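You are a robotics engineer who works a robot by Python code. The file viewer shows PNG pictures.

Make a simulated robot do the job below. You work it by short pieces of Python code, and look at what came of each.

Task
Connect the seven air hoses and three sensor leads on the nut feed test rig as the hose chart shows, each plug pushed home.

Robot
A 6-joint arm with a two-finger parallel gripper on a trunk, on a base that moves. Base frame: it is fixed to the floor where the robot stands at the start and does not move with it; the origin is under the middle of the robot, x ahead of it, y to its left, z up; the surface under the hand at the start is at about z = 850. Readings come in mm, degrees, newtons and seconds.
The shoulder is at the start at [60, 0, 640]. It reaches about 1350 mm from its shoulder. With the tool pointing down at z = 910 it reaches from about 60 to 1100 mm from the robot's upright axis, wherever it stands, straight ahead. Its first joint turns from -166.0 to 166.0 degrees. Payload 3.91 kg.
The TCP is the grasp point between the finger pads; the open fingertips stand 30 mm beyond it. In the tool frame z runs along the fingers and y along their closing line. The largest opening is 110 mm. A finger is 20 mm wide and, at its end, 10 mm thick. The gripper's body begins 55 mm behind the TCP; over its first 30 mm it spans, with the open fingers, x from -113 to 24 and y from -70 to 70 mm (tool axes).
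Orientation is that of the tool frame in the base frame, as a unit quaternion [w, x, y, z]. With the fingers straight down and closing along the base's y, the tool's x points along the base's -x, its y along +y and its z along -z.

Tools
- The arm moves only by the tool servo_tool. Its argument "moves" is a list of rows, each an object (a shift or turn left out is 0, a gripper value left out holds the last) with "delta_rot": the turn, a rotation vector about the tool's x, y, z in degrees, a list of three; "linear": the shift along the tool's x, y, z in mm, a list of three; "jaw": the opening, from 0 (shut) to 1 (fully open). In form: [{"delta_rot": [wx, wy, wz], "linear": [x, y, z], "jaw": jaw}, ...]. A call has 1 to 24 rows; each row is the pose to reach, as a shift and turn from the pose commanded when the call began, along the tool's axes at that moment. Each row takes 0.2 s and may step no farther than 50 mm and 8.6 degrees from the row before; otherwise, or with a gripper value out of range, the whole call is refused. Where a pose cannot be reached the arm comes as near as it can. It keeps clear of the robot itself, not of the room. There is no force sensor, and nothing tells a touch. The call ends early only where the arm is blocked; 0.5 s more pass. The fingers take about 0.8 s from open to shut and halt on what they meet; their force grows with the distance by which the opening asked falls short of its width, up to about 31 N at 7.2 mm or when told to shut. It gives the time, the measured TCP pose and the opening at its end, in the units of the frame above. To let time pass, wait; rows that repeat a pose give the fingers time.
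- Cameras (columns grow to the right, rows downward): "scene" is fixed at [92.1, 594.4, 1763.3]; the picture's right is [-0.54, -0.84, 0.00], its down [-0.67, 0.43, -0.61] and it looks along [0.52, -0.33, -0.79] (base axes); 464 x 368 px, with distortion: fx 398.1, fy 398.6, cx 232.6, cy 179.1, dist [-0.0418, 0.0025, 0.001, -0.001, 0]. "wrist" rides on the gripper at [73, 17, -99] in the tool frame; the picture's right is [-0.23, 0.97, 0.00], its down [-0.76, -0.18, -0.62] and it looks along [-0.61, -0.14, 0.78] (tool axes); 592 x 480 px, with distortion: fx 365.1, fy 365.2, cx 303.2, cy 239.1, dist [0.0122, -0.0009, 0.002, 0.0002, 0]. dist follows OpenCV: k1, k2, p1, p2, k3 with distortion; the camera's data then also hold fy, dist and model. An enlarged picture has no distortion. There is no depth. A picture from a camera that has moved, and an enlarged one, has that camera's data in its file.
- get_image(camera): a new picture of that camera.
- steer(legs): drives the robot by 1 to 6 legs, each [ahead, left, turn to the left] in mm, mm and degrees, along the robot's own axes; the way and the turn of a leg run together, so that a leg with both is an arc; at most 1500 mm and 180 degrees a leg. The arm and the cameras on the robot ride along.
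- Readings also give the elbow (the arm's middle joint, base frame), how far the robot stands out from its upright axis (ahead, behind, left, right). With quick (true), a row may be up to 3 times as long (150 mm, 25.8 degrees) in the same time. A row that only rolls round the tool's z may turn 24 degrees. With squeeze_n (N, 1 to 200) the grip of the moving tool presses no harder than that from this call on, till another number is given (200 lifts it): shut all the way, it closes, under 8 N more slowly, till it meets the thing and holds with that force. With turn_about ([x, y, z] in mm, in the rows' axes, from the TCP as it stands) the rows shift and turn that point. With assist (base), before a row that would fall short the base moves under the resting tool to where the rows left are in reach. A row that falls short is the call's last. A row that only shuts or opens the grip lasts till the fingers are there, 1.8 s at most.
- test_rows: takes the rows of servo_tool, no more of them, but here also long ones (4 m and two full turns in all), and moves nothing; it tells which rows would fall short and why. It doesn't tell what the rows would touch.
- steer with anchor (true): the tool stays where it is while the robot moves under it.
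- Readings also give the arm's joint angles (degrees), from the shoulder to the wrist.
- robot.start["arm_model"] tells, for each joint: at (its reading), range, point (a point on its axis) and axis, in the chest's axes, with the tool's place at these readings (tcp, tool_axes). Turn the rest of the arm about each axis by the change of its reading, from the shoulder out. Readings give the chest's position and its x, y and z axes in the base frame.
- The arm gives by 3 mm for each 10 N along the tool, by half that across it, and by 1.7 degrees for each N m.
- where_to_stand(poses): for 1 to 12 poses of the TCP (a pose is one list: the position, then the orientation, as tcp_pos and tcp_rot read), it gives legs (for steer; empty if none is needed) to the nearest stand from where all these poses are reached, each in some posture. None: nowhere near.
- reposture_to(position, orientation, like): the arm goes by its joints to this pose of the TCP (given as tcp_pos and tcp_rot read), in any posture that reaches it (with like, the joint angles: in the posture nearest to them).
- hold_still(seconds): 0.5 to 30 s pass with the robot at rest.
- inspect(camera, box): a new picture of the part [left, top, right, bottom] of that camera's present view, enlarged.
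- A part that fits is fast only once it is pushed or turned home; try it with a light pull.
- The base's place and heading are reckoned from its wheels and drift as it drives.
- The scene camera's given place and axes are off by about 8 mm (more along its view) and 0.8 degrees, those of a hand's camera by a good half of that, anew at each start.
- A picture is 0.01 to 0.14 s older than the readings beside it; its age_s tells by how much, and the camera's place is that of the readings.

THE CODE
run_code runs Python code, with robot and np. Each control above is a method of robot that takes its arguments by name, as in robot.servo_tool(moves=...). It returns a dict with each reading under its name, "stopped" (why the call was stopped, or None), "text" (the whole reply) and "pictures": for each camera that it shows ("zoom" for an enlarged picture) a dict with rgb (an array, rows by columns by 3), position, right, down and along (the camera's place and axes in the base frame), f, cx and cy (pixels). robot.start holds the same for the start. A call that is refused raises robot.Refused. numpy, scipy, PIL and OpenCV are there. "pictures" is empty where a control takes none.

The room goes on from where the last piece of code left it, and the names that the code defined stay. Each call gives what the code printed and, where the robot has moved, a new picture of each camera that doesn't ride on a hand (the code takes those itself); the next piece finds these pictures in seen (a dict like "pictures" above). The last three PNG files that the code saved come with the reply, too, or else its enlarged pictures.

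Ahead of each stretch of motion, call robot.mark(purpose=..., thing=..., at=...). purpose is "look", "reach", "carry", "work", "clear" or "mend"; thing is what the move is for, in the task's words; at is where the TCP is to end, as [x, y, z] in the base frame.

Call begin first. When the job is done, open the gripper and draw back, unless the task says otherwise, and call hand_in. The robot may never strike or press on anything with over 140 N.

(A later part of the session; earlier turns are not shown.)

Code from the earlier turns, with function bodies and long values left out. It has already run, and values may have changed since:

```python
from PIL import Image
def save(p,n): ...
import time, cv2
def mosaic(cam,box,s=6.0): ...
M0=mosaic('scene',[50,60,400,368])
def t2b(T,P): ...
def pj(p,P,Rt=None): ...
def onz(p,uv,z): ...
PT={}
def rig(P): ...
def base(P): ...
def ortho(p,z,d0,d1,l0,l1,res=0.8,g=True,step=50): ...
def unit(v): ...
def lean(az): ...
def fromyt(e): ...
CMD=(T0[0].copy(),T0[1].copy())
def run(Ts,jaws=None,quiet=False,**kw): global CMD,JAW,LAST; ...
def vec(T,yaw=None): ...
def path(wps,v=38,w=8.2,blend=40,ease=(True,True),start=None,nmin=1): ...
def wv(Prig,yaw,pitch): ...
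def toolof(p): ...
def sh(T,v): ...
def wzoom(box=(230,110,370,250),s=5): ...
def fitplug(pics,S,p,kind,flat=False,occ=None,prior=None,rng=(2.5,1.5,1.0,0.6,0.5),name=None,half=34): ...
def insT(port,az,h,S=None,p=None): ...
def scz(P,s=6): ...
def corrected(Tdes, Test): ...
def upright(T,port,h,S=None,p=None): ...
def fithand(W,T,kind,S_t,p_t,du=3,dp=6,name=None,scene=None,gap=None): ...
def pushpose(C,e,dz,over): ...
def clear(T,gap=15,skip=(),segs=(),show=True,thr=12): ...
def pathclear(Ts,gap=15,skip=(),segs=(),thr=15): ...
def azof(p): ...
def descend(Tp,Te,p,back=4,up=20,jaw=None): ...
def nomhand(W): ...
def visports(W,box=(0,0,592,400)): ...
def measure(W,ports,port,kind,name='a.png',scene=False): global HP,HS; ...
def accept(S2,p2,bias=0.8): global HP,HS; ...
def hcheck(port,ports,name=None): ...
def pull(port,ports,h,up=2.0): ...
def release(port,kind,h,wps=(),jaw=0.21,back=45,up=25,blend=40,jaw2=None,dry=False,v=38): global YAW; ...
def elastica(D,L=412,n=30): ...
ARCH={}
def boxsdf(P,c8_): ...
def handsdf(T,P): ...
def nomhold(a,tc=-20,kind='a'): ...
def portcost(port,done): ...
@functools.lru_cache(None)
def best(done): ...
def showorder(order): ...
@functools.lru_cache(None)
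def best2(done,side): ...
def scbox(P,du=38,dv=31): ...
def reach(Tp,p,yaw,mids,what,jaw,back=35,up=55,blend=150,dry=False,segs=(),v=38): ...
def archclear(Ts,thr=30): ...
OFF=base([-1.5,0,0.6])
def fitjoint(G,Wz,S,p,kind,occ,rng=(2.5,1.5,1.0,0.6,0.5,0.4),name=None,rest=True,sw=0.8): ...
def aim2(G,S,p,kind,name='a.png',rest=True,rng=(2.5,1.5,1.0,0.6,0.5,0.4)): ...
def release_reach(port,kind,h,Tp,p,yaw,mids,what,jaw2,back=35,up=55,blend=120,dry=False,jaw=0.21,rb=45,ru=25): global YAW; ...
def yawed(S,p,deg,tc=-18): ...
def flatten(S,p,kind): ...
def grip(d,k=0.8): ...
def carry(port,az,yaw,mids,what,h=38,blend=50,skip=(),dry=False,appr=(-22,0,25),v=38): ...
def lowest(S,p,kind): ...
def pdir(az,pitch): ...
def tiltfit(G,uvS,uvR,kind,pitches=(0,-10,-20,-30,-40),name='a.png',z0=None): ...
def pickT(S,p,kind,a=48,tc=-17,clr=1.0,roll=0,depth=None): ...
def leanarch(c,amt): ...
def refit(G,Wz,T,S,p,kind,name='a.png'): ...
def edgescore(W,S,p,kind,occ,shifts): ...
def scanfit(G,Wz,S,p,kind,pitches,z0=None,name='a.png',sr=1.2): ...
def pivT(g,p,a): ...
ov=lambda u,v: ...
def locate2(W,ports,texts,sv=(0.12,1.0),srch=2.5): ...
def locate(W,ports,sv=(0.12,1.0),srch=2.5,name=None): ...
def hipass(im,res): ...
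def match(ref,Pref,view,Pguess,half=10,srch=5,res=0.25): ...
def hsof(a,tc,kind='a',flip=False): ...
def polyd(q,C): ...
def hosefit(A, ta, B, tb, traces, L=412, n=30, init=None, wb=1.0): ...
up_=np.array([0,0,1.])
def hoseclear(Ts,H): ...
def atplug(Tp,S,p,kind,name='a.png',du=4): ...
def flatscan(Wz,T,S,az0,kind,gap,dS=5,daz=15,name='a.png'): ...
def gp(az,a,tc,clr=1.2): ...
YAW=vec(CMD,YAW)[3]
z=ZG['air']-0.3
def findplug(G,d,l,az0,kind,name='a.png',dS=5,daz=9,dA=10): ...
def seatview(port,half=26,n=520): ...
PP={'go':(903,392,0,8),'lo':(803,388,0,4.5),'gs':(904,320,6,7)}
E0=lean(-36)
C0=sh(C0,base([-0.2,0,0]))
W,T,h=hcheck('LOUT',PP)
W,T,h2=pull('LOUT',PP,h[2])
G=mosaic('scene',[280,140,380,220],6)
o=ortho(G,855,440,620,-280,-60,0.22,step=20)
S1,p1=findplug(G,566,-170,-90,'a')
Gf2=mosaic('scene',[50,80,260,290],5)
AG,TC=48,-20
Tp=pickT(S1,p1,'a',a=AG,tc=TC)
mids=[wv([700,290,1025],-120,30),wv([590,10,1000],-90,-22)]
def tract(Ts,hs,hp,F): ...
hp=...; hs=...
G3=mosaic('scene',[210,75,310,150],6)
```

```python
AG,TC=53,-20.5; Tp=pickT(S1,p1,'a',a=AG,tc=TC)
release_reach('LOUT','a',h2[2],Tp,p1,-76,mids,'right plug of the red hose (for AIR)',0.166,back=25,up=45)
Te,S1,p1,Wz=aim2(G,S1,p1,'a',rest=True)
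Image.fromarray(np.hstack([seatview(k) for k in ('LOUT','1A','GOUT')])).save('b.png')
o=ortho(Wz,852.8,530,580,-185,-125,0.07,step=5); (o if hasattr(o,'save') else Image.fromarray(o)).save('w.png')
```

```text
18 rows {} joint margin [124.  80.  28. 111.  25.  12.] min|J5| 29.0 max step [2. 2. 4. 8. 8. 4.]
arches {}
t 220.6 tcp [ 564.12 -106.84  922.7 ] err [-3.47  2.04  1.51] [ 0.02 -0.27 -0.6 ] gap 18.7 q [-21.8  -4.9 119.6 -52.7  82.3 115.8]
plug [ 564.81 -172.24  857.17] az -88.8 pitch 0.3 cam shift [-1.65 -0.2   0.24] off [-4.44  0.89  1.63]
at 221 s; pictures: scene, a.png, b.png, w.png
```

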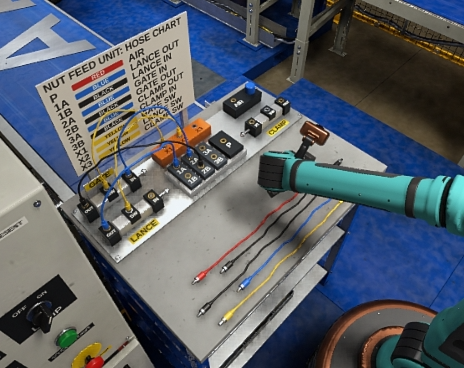

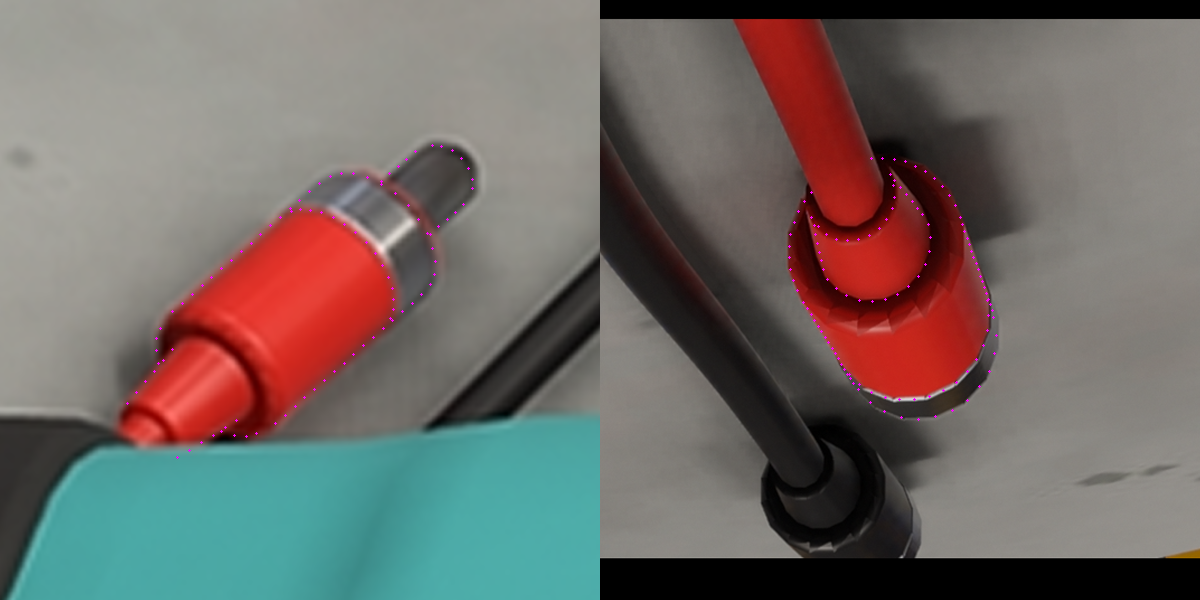

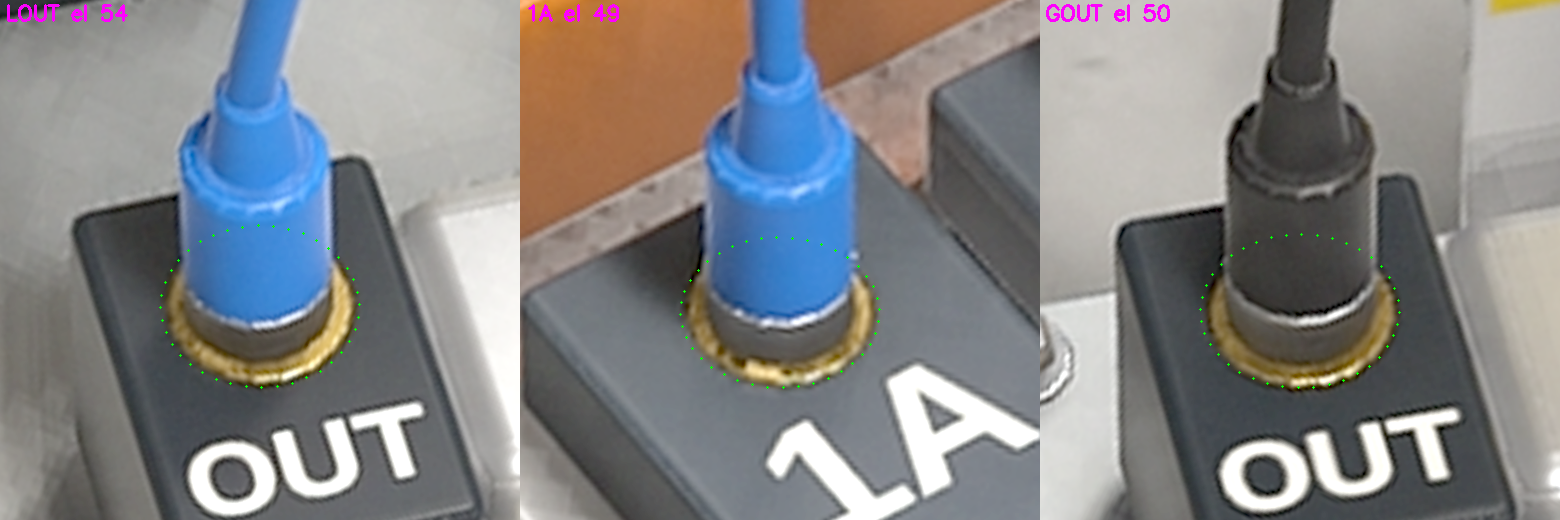

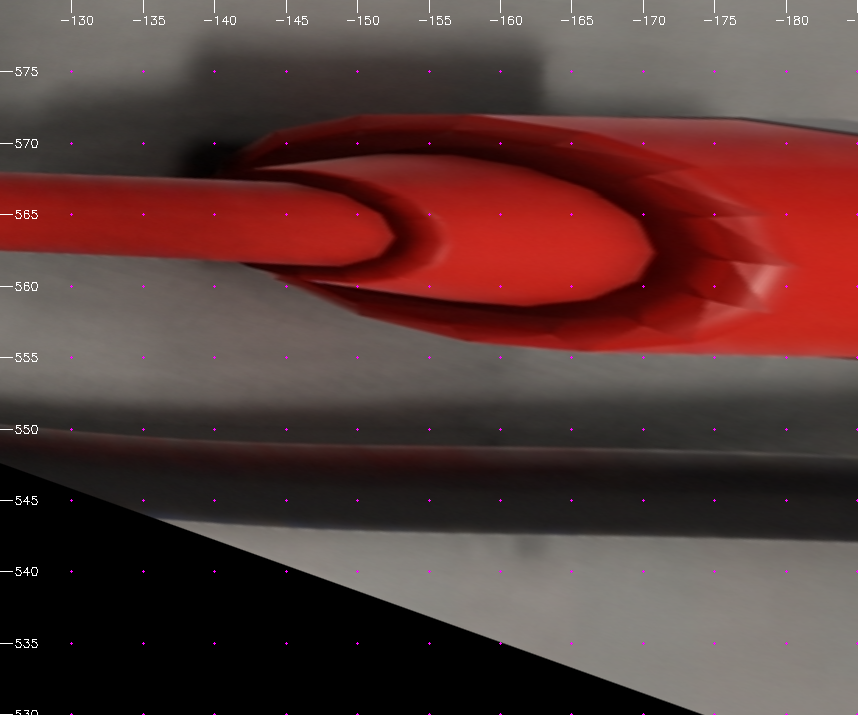

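```python
p1=unit([p1[0],p1[1],0]); S1[2]=857.05; Tp=pickT(S1,p1,'a',a=AG,tc=TC); HS,HP=(S1-Tp[1])@Tp[0],p1@Tp[0]; ey=Tp[0][:,1]; print(rig(ey))
T1=sh(Tp,1.0*ey+[0,0,6.0]); descend(T1,Te,p1,up=16); d=atplug(T1,S1,p1,'a')
```

```text
[ 1.   -0.02  0.  ]
t 221.8 tcp [ 567.38 -131.64  881.7 ] err [-3.68  3.08  0.54] [-0.17 -0.35 -0.45] gap 18.7 q [-19.   -3.3 122.5 -54.5  77.5 117.7]
score 2.76 plug is off by (side, up) -0.53 -0.23 dir [-0.27  0.29 -0.21]
at 222 s; pictures: scene, a.png
```

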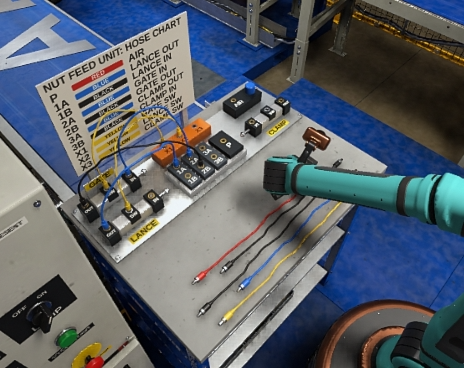

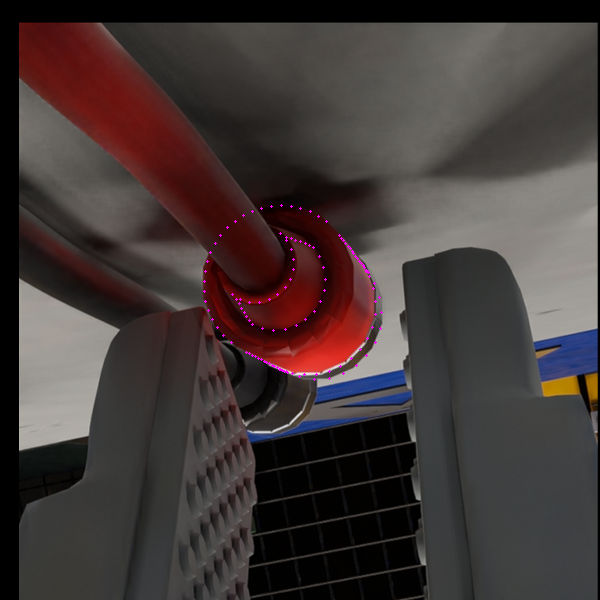

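```python
C=CMD
run([sh(C,2.6*ey+[0,0,-0.8]),sh(C,2.8*ey+[0,0,-3]),sh(C,2.4*ey+[0,0,-6.1])])
d=atplug(Tp,S1,p1,'a')
```

```text
t 222.8 tcp [ 570.23 -133.06  876.4 ] err [-3.24  1.71  1.34] [-0.13 -0.32 -0.38] gap 18.4 q [-18.9  -2.8 122.7 -54.7  77.  118.2]
score 2.61 plug is off by (side, up) -1.51 0.79 dir [-0.51  1.15 -0.4 ]
at 223 s; pictures: scene, a.png
```

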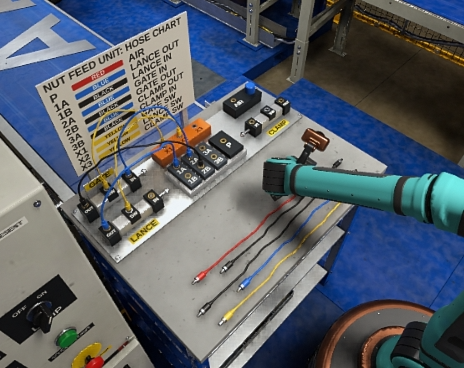

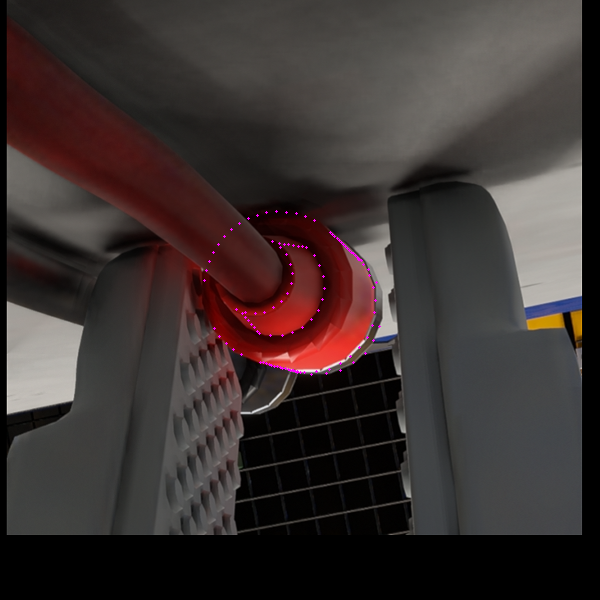

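```python
run([CMD],[0.0])
Wz=wzoom(); T=nomhand(Wz); S2,p2=fithand(Wz,T,'a',HS,HP,name='a.png',dp=3); accept(S2,p2,0.5)
def carry(port,az,yaw,mids,what,h=21,blend=50,skip=(),dry=False,appr=(-22,0,38),v=38):
    global YAW
    Tq=insT(port,az,h); tq=vec(Tq,yaw); tq[:3]-=OFF; t2=tq+[0,0,14,0,0,0]
    w=tq.copy(); w[:3]+=-appr[0]*lean(az)+appr[1]*np.cross([0,0,1],lean(az))+[0,0,appr[2]]; w[5]-=3
    Ts,V=path(list(mids)+[w,t2],blend=blend,v=v); Ts+=[(fromyt(x[3:]),x[:3]) for x in (tq+[0,0,6,0,0,0],tq)]; pathclear(Ts,14,skip); archclear(Ts)
    if dry: print(np.hstack([rig(V[:,:3]),V[:,3:]])[::2].round()); clear(insT(port,az,-1),14); archclear([insT(port,az,0)]); return Ts
    robot.mark(purpose='carry',thing=what+' to '+port,at=[float(x) for x in insT(port,az,0)[1]])
    run(Ts); YAW=tq[3]
    W=mosaic('wrist',[0,0,592,360],3); save(W,'b.png'); PP=visports(W); print(PP); return W,PP
OFF=base([-2.8,0,1.0])
c=vec(CMD,YAW)
mids=[c+[0,0,65,0,0,10],wv([680,-250,995],-84,-8),wv([860,-255,1015],-99,27)]
Ts=carry('AIR',-63,-103,mids,'red hose plug',dry=True,blend=80,appr=(-16,8,36)); print(tract(Ts,HS,HP,[575,320]))
```

```text
t 223.4 tcp [ 569.86 -132.87  876.4 ] err [-3.6   1.9   1.34] [-0.23 -0.2  -0.7 ] gap 13.7 q [-18.9  -2.7 122.8 -54.8  77.1 118.3]
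grid a 52.2 u -0.60 y -0.3 score 2.59 (alt a 56.0: 2.40) -> a 52.2 S [-7.9  -0.15 41.89] side 0.0
17 rows {} joint margin [146.  79.  26. 112.  26.  58.] min|J5| 76.0 max step [5. 4. 6. 8. 3. 7.]
arches {}
[[ 573. -135.  894.  -77.   -0.  -50.]
 [ 597. -160.  951.  -79.   -0.  -36.]
 [ 644. -211.  976.  -82.   -0.  -20.]
 [ 701. -246.  996.  -86.   -0.   -4.]
 [ 773. -253. 1005.  -92.    0.   10.]
 [ 847. -251. 1011.  -98.    0.   24.]
 [ 913. -223.  996. -102.    0.   33.]
 [ 929. -197.  970. -103.    0.   37.]]
{('fing', 'AIRb'): 6.7, ('fing', 'knob'): 10.8}
arches {}
(array([651.,  64.]), 40)
at 223 s; pictures: scene, a.png
```

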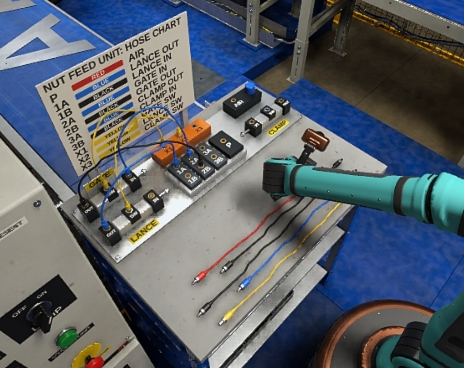

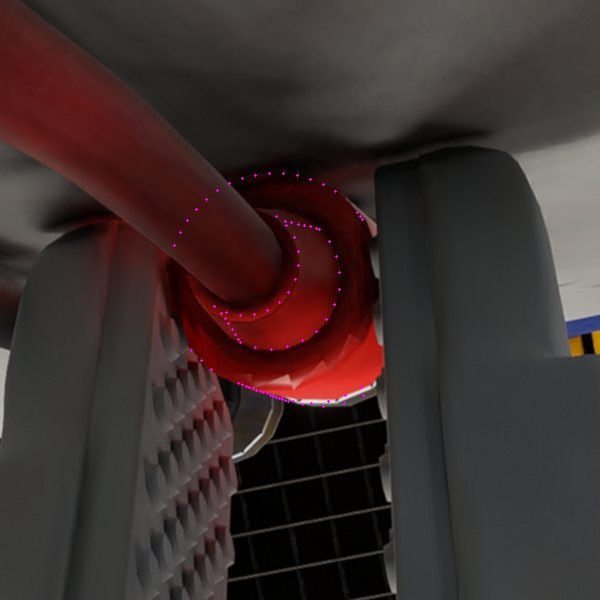

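```python
W,PP=carry('AIR',-63,-103,mids,'red hose plug',blend=80,appr=(-16,8,36))
Gf2=mosaic('scene',[150,60,380,300],4); save(Gf2,'w.png')
```

```text
17 rows {} joint margin [146.  79.  26. 112.  26.  58.] min|J5| 76.0 max step [5. 4. 6. 8. 3. 7.]
arches {}
t 228.0 tcp [ 924.91 -196.65  957.7 ] err [-4.36  0.22  1.79] [-0.25 -0.3  -0.76] gap 13.1 q [ 6.1 26.3 71.  37.6 79.  91.3]
{'CIN': 10.3}
at 228 s; pictures: scene, b.png, w.png
```

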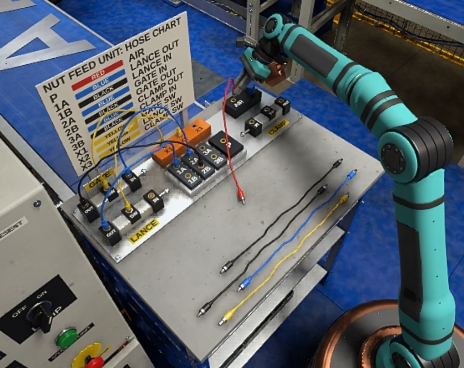

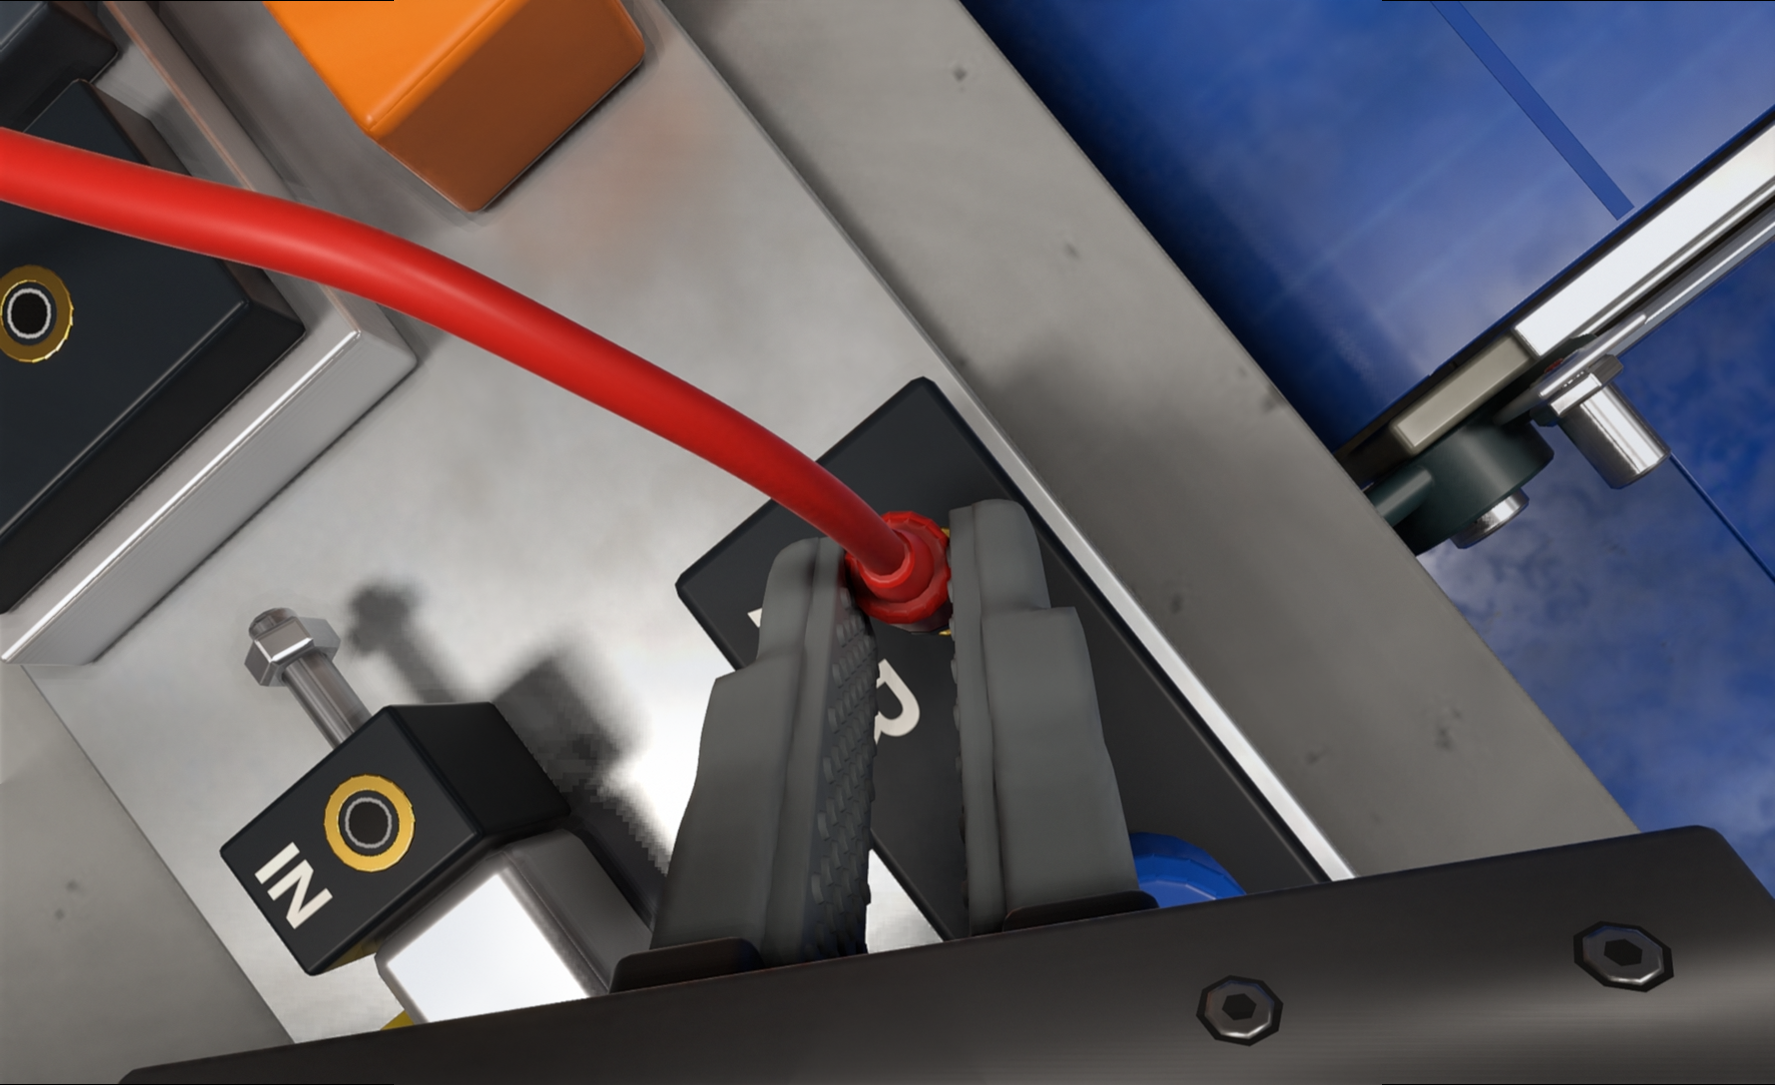

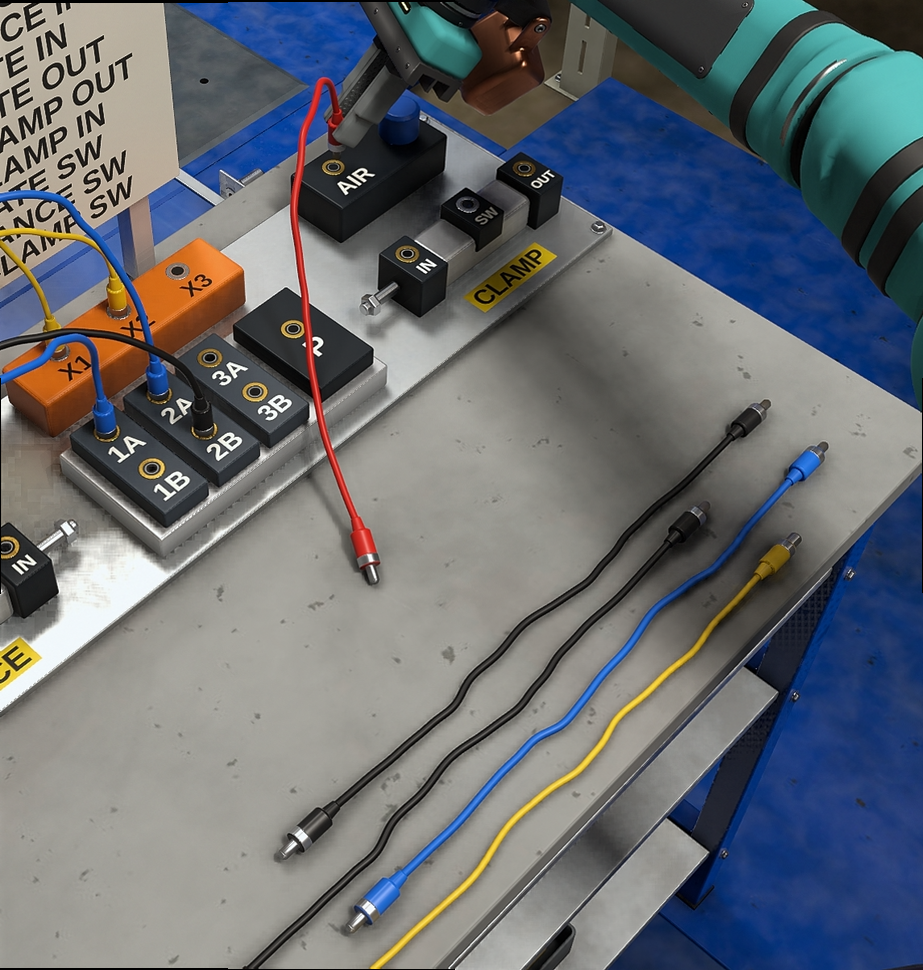

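```python
PP={'CIN':10.3,'P':10.3,'in':(802,-147,0,7),'r':(916,-192,0,4)}
T,S2,p2,Wz=measure(W,PP,'AIR','a',scene=True)
A=np.array(ortho(M0,z,890,960,-215,-140,0.12,step=10)); B=np.array(ortho(W,z,890,960,-215,-140,0.12,step=10)); Image.fromarray(np.hstack([A,B])).save('b.png'); print(rig(PT['AIR']))
```

```text
dv [-0.   -0.04  0.04  1.29  0.36  0.54] {'CIN': (8.18, 0.16), 'P': (12.57, 0.02), 'in': (0.97, 0.44), 'r': (0.98, 0.22)}
off [-5.56 -1.84  3.26] [-0.29 -0.45 -0.43] nominal a 52.7 [-7.9  -0.15 41.89]
grid a 52.0 u 0.10 y 0.3 score 2.43 (alt a 55.0: 2.31) -> a 51.8 S [-8.47 -0.05 42.72] side -0.3
tip rel port: nominal [-2.23 -2.16 11.25] fit [-2.25 -2.31 10.24] tilt [-0.19 -0.97]
[ 935.   -179.81  897.79]
at 228 s; pictures: a.png, b.png
```

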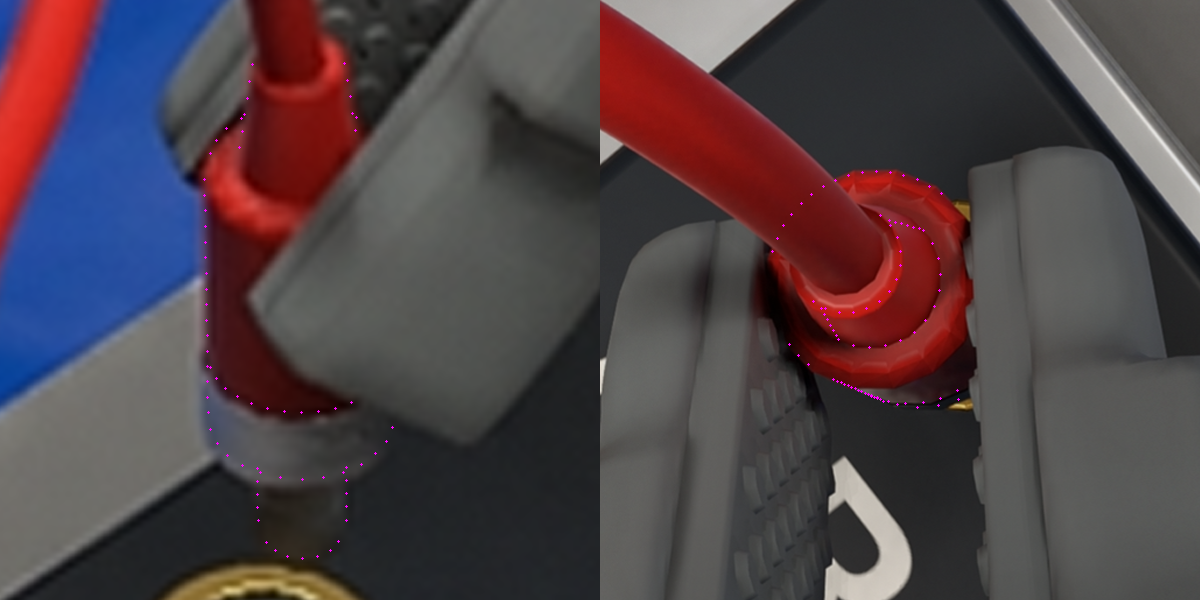

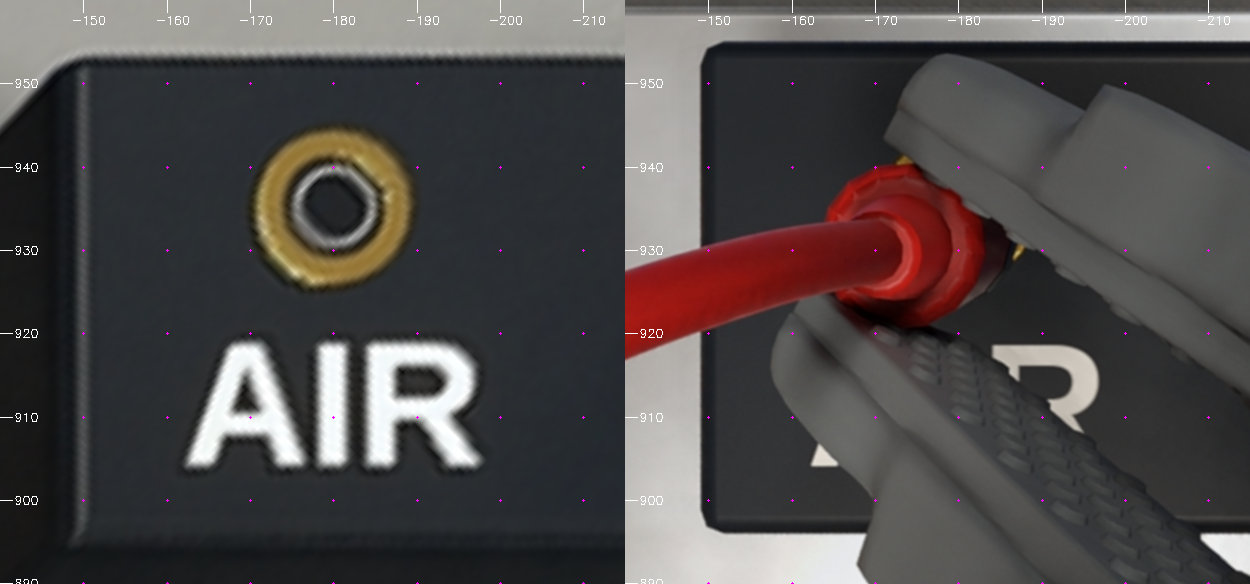

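```python
def mouth(port,T,az,PP,h=14.5):
    global C0,E0
    Th=upright(T,port,0); clear(sh(Th,[0,0,-1]),14,thr=6); C0=corrected(Th,T); E0=lean(az); h0=(t2b(T,HS)-PT[port])[2]
    robot.mark(purpose='work',thing='push plug home in '+port,at=[float(x) for x in Th[1]])
    run([sh(C0,[0,0,(h0+h)/2-0.5]),sh(C0,[0,0,h])])
    W,T,hh=hcheck(port,PP); print('tip',rig(t2b(T,HS+12*HP)-PT[port])); return W,T,hh
def home(port,T,PP,over=7.0,k=0.9):
    global C0
    Th=upright(T,port,0); Cn=corrected(Th,T); C0=(Cn[0],C0[1]+k*(Cn[1]-C0[1])); h0=(t2b(T,HS)-PT[port])[2]
    run([sh(C0,[0,0,h]) for h in (h0-0.7,11,7,2.5)]+[pushpose(C0,E0,0,over*0.4),pushpose(C0,E0,0,over),pushpose(C0,E0,0,over)])
    return hcheck(port,PP)
accept(np.array([-8.3,-0.1,42.5]),p2,bias=0.7)
W,T,h=mouth('AIR',T,-63,PP)
```

```text
{}
t 228.8 tcp [ 926.64 -197.17  950.4 ] err [-5.14 -2.06  2.59] [-0.24 -0.31 -0.68] gap 13.1 q [ 6.  26.7 71.3 37.9 78.8 91.2]
no match r 0.0
dv [-0.83 -0.03 -0.48 -3.36  3.26 -5.09] {'CIN': (8.79, 0.23), 'P': (5.67, 0.16), 'in': (0.96, 0.55)}
  h [-5.14  0.83  7.99] defl [-10.7   -0.33  -2.95] [-1.17 -0.22 -0.98]
tip [-5.19  0.65 -4.  ]
at 229 s; pictures: scene, w.png
```

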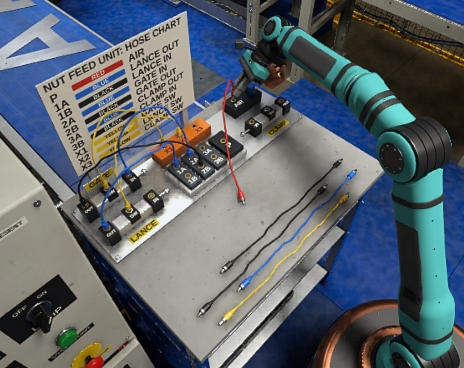

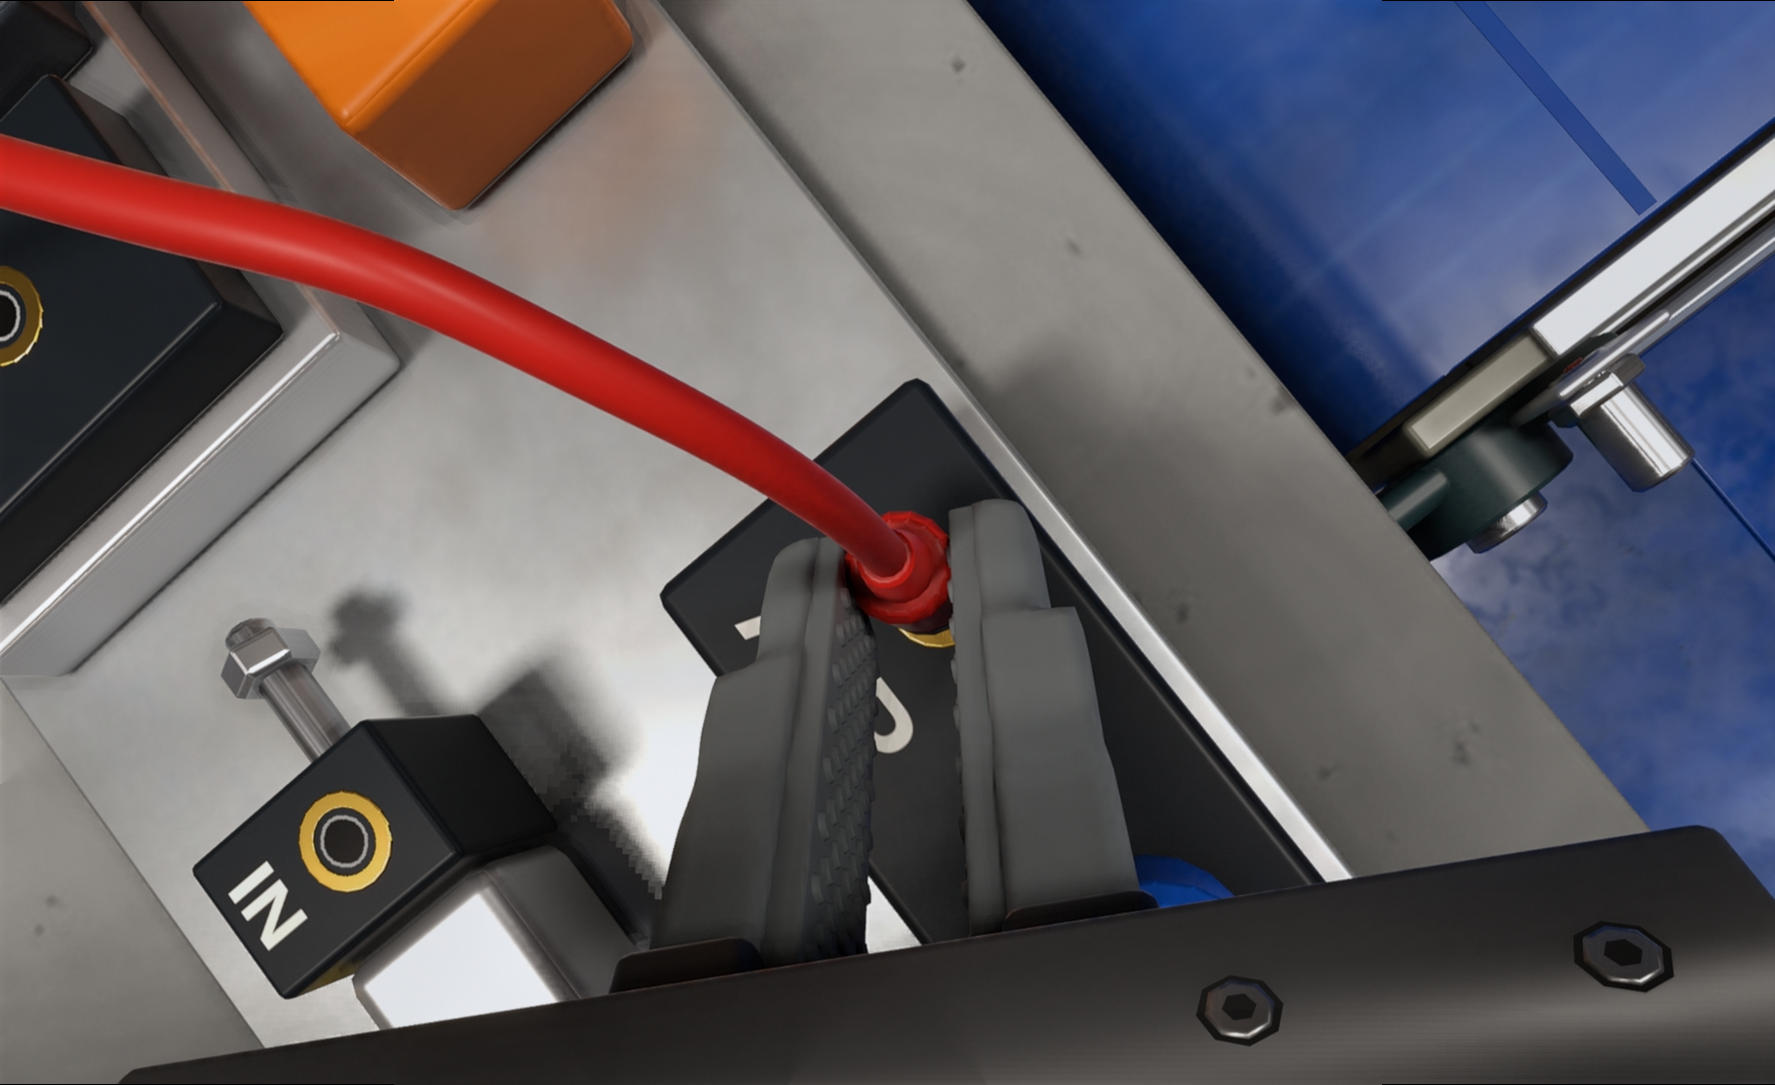

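```python
locate(W,{'CIN':10.3,'in':(802,-147,0,7)}); T=toolof(W); print('tip',rig(t2b(T,HS+12*HP)-PT['AIR']))
B2=np.array(ortho(W,z,890,960,-215,-140,0.12,step=10)); Image.fromarray(np.hstack([B,B2])).save('b.png')
def sub(Aa,Bb,d,l,half):
    y,x=int((960-d)/0.12),int((-140-l)/0.12); k=int(half/0.12); m=25
    r=cv2.matchTemplate(Bb[y-k-m:y+k+m,x-k-m:x+k+m],Aa[y-k:y+k,x-k:x+k],cv2.TM_CCOEFF_NORMED); iy,ix=np.unravel_index(r.argmax(),r.shape); return round(r.max(),2),-(iy-m)*0.12,-(ix-m)*0.12
for dl in ((952.5,-151,3.5),(898,-151,3.5),(916,-194,3)): print(dl,sub(B,B2,*dl))
G3=scz(PT['AIR']+[0,0,15]); Sg=t2b(T,HS); pg=T[0]@HP
S3,p3,_=fitplug([G3],Sg,pg,'a',occ=(T,13),prior=lambda S_,p_:np.concatenate([[(S_-Sg)[2]/0.3],(p_-pg)*57/0.5]),rng=(1.2,0.8,0.5),name='a.png',half=26); print('scene tip',rig(S3+12*p3-PT['AIR']))
Image.fromarray(seatview('AIR')).save('w.png')
```

```text
dv [ 0.04 -0.05  0.    0.38  0.95 -0.37] {'CIN': (8.49, 0.1), 'in': (0.97, 0.46)}
tip [-1.62  0.09  1.04]
(952.5, -151, 3.5) (np.float32(0.99), np.float64(-1.08), np.float64(-0.12))
(898, -151, 3.5) (np.float32(0.99), np.float64(-0.6), np.float64(0.0))
(916, -194, 3) (np.float32(1.0), np.float64(-0.84), np.float64(0.36))
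scene tip [-0.23 -0.48  1.05]
at 229 s; pictures: b.png, a.png, w.png
```

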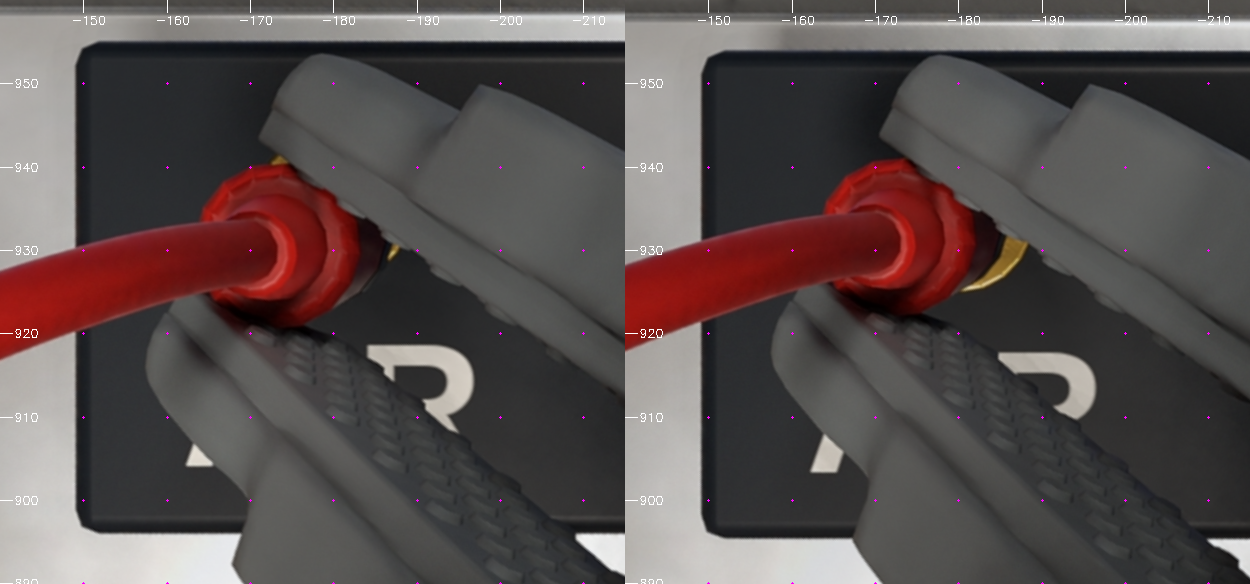

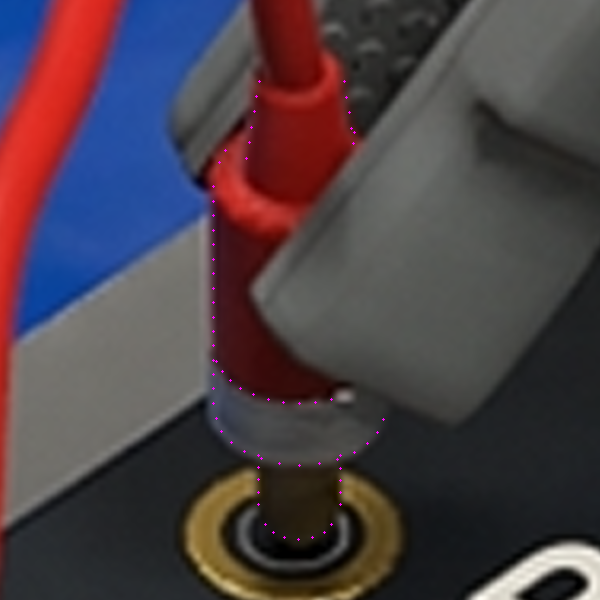

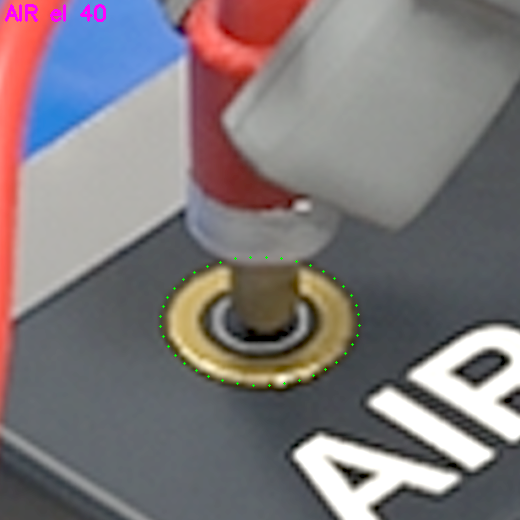

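```python
T=sh(T,base([0.95,-0.2,0])); PP={'CIN':10.3,'in':(802,-147,0,7)}
W,T,h=home('AIR',T,PP)
Image.fromarray(seatview('AIR')).save('a.png')
```

```text
t 230.8 tcp [ 926.39 -196.08  935.8 ] err [-6.83 -2.73  8.19] [ 0.24 -0.62 -0.55] gap 13.2 q [ 6.1 27.  72.6 38.6 77.5 90. ]
dv [ 0.02 -0.02  0.02 -0.1   0.49 -0.15] {'CIN': (9.06, 0.1), 'in': (0.97, 0.53)}
  h [-0.19 -0.35  0.22] defl [-7.49 -4.19  9.  ] [ 0.08 -0.8  -0.58]
at 231 s; pictures: scene, w.png, a.png
```

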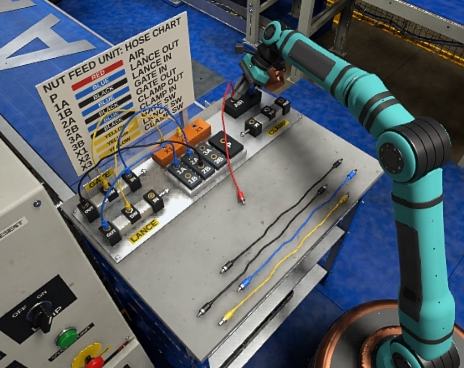

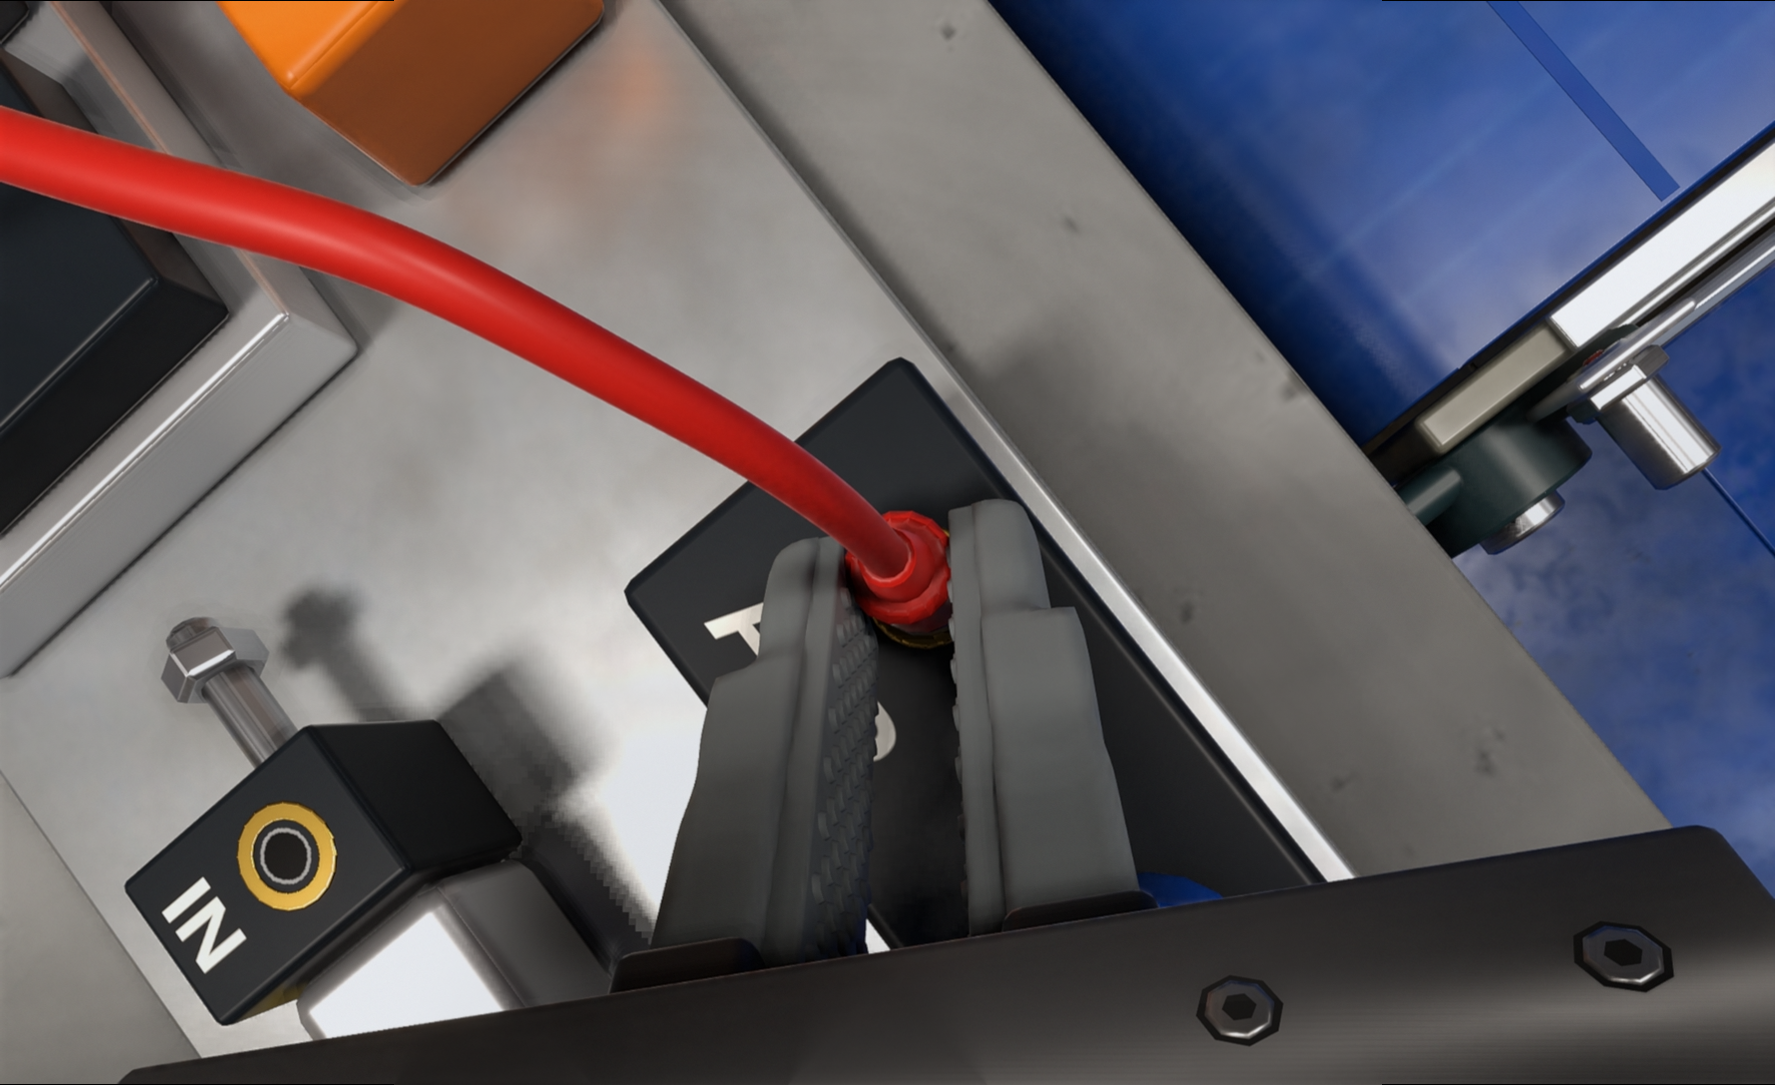

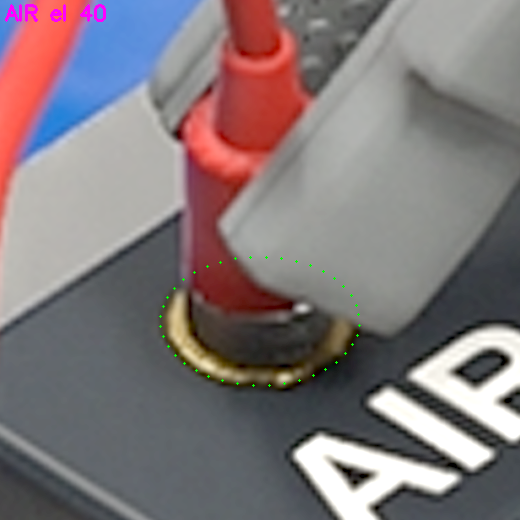

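```python
W,T,h2=pull('AIR',PP,h[2])
G=mosaic('scene',[195,70,285,215],6); save(G,'b.png')
o=ortho(G,857,620,740,0,130,0.2,step=20); (o if hasattr(o,'save') else Image.fromarray(o)).save('w.png')
Pg=rig(onz(G,pj(G,base([655,62,857])),857)); S1,p1=findplug(G,655,62,38,'a',dS=8,dA=14,daz=12)
```

```text
t 231.7 tcp [ 926.73 -195.96  936.  ] err [-5.39 -0.44 -0.83] [-0.1  -0.14 -0.53] gap 13.2 q [ 6.1 26.9 72.4 38.2 77.9 90.3]
dv [-0.03 -0.04  0.06  0.02 -0.72 -0.54] {'CIN': (9.18, 0.09), 'in': (0.97, 0.53)}
  h [-0.61  0.14 -0.97] defl [-6.43 -1.48 -1.29] [-0.04 -0.3  -0.44]
plug (score 1.73) [655.34  71.23 857.05] az 30.1
at 232 s; pictures: scene, b.png, w.png, a.png
```

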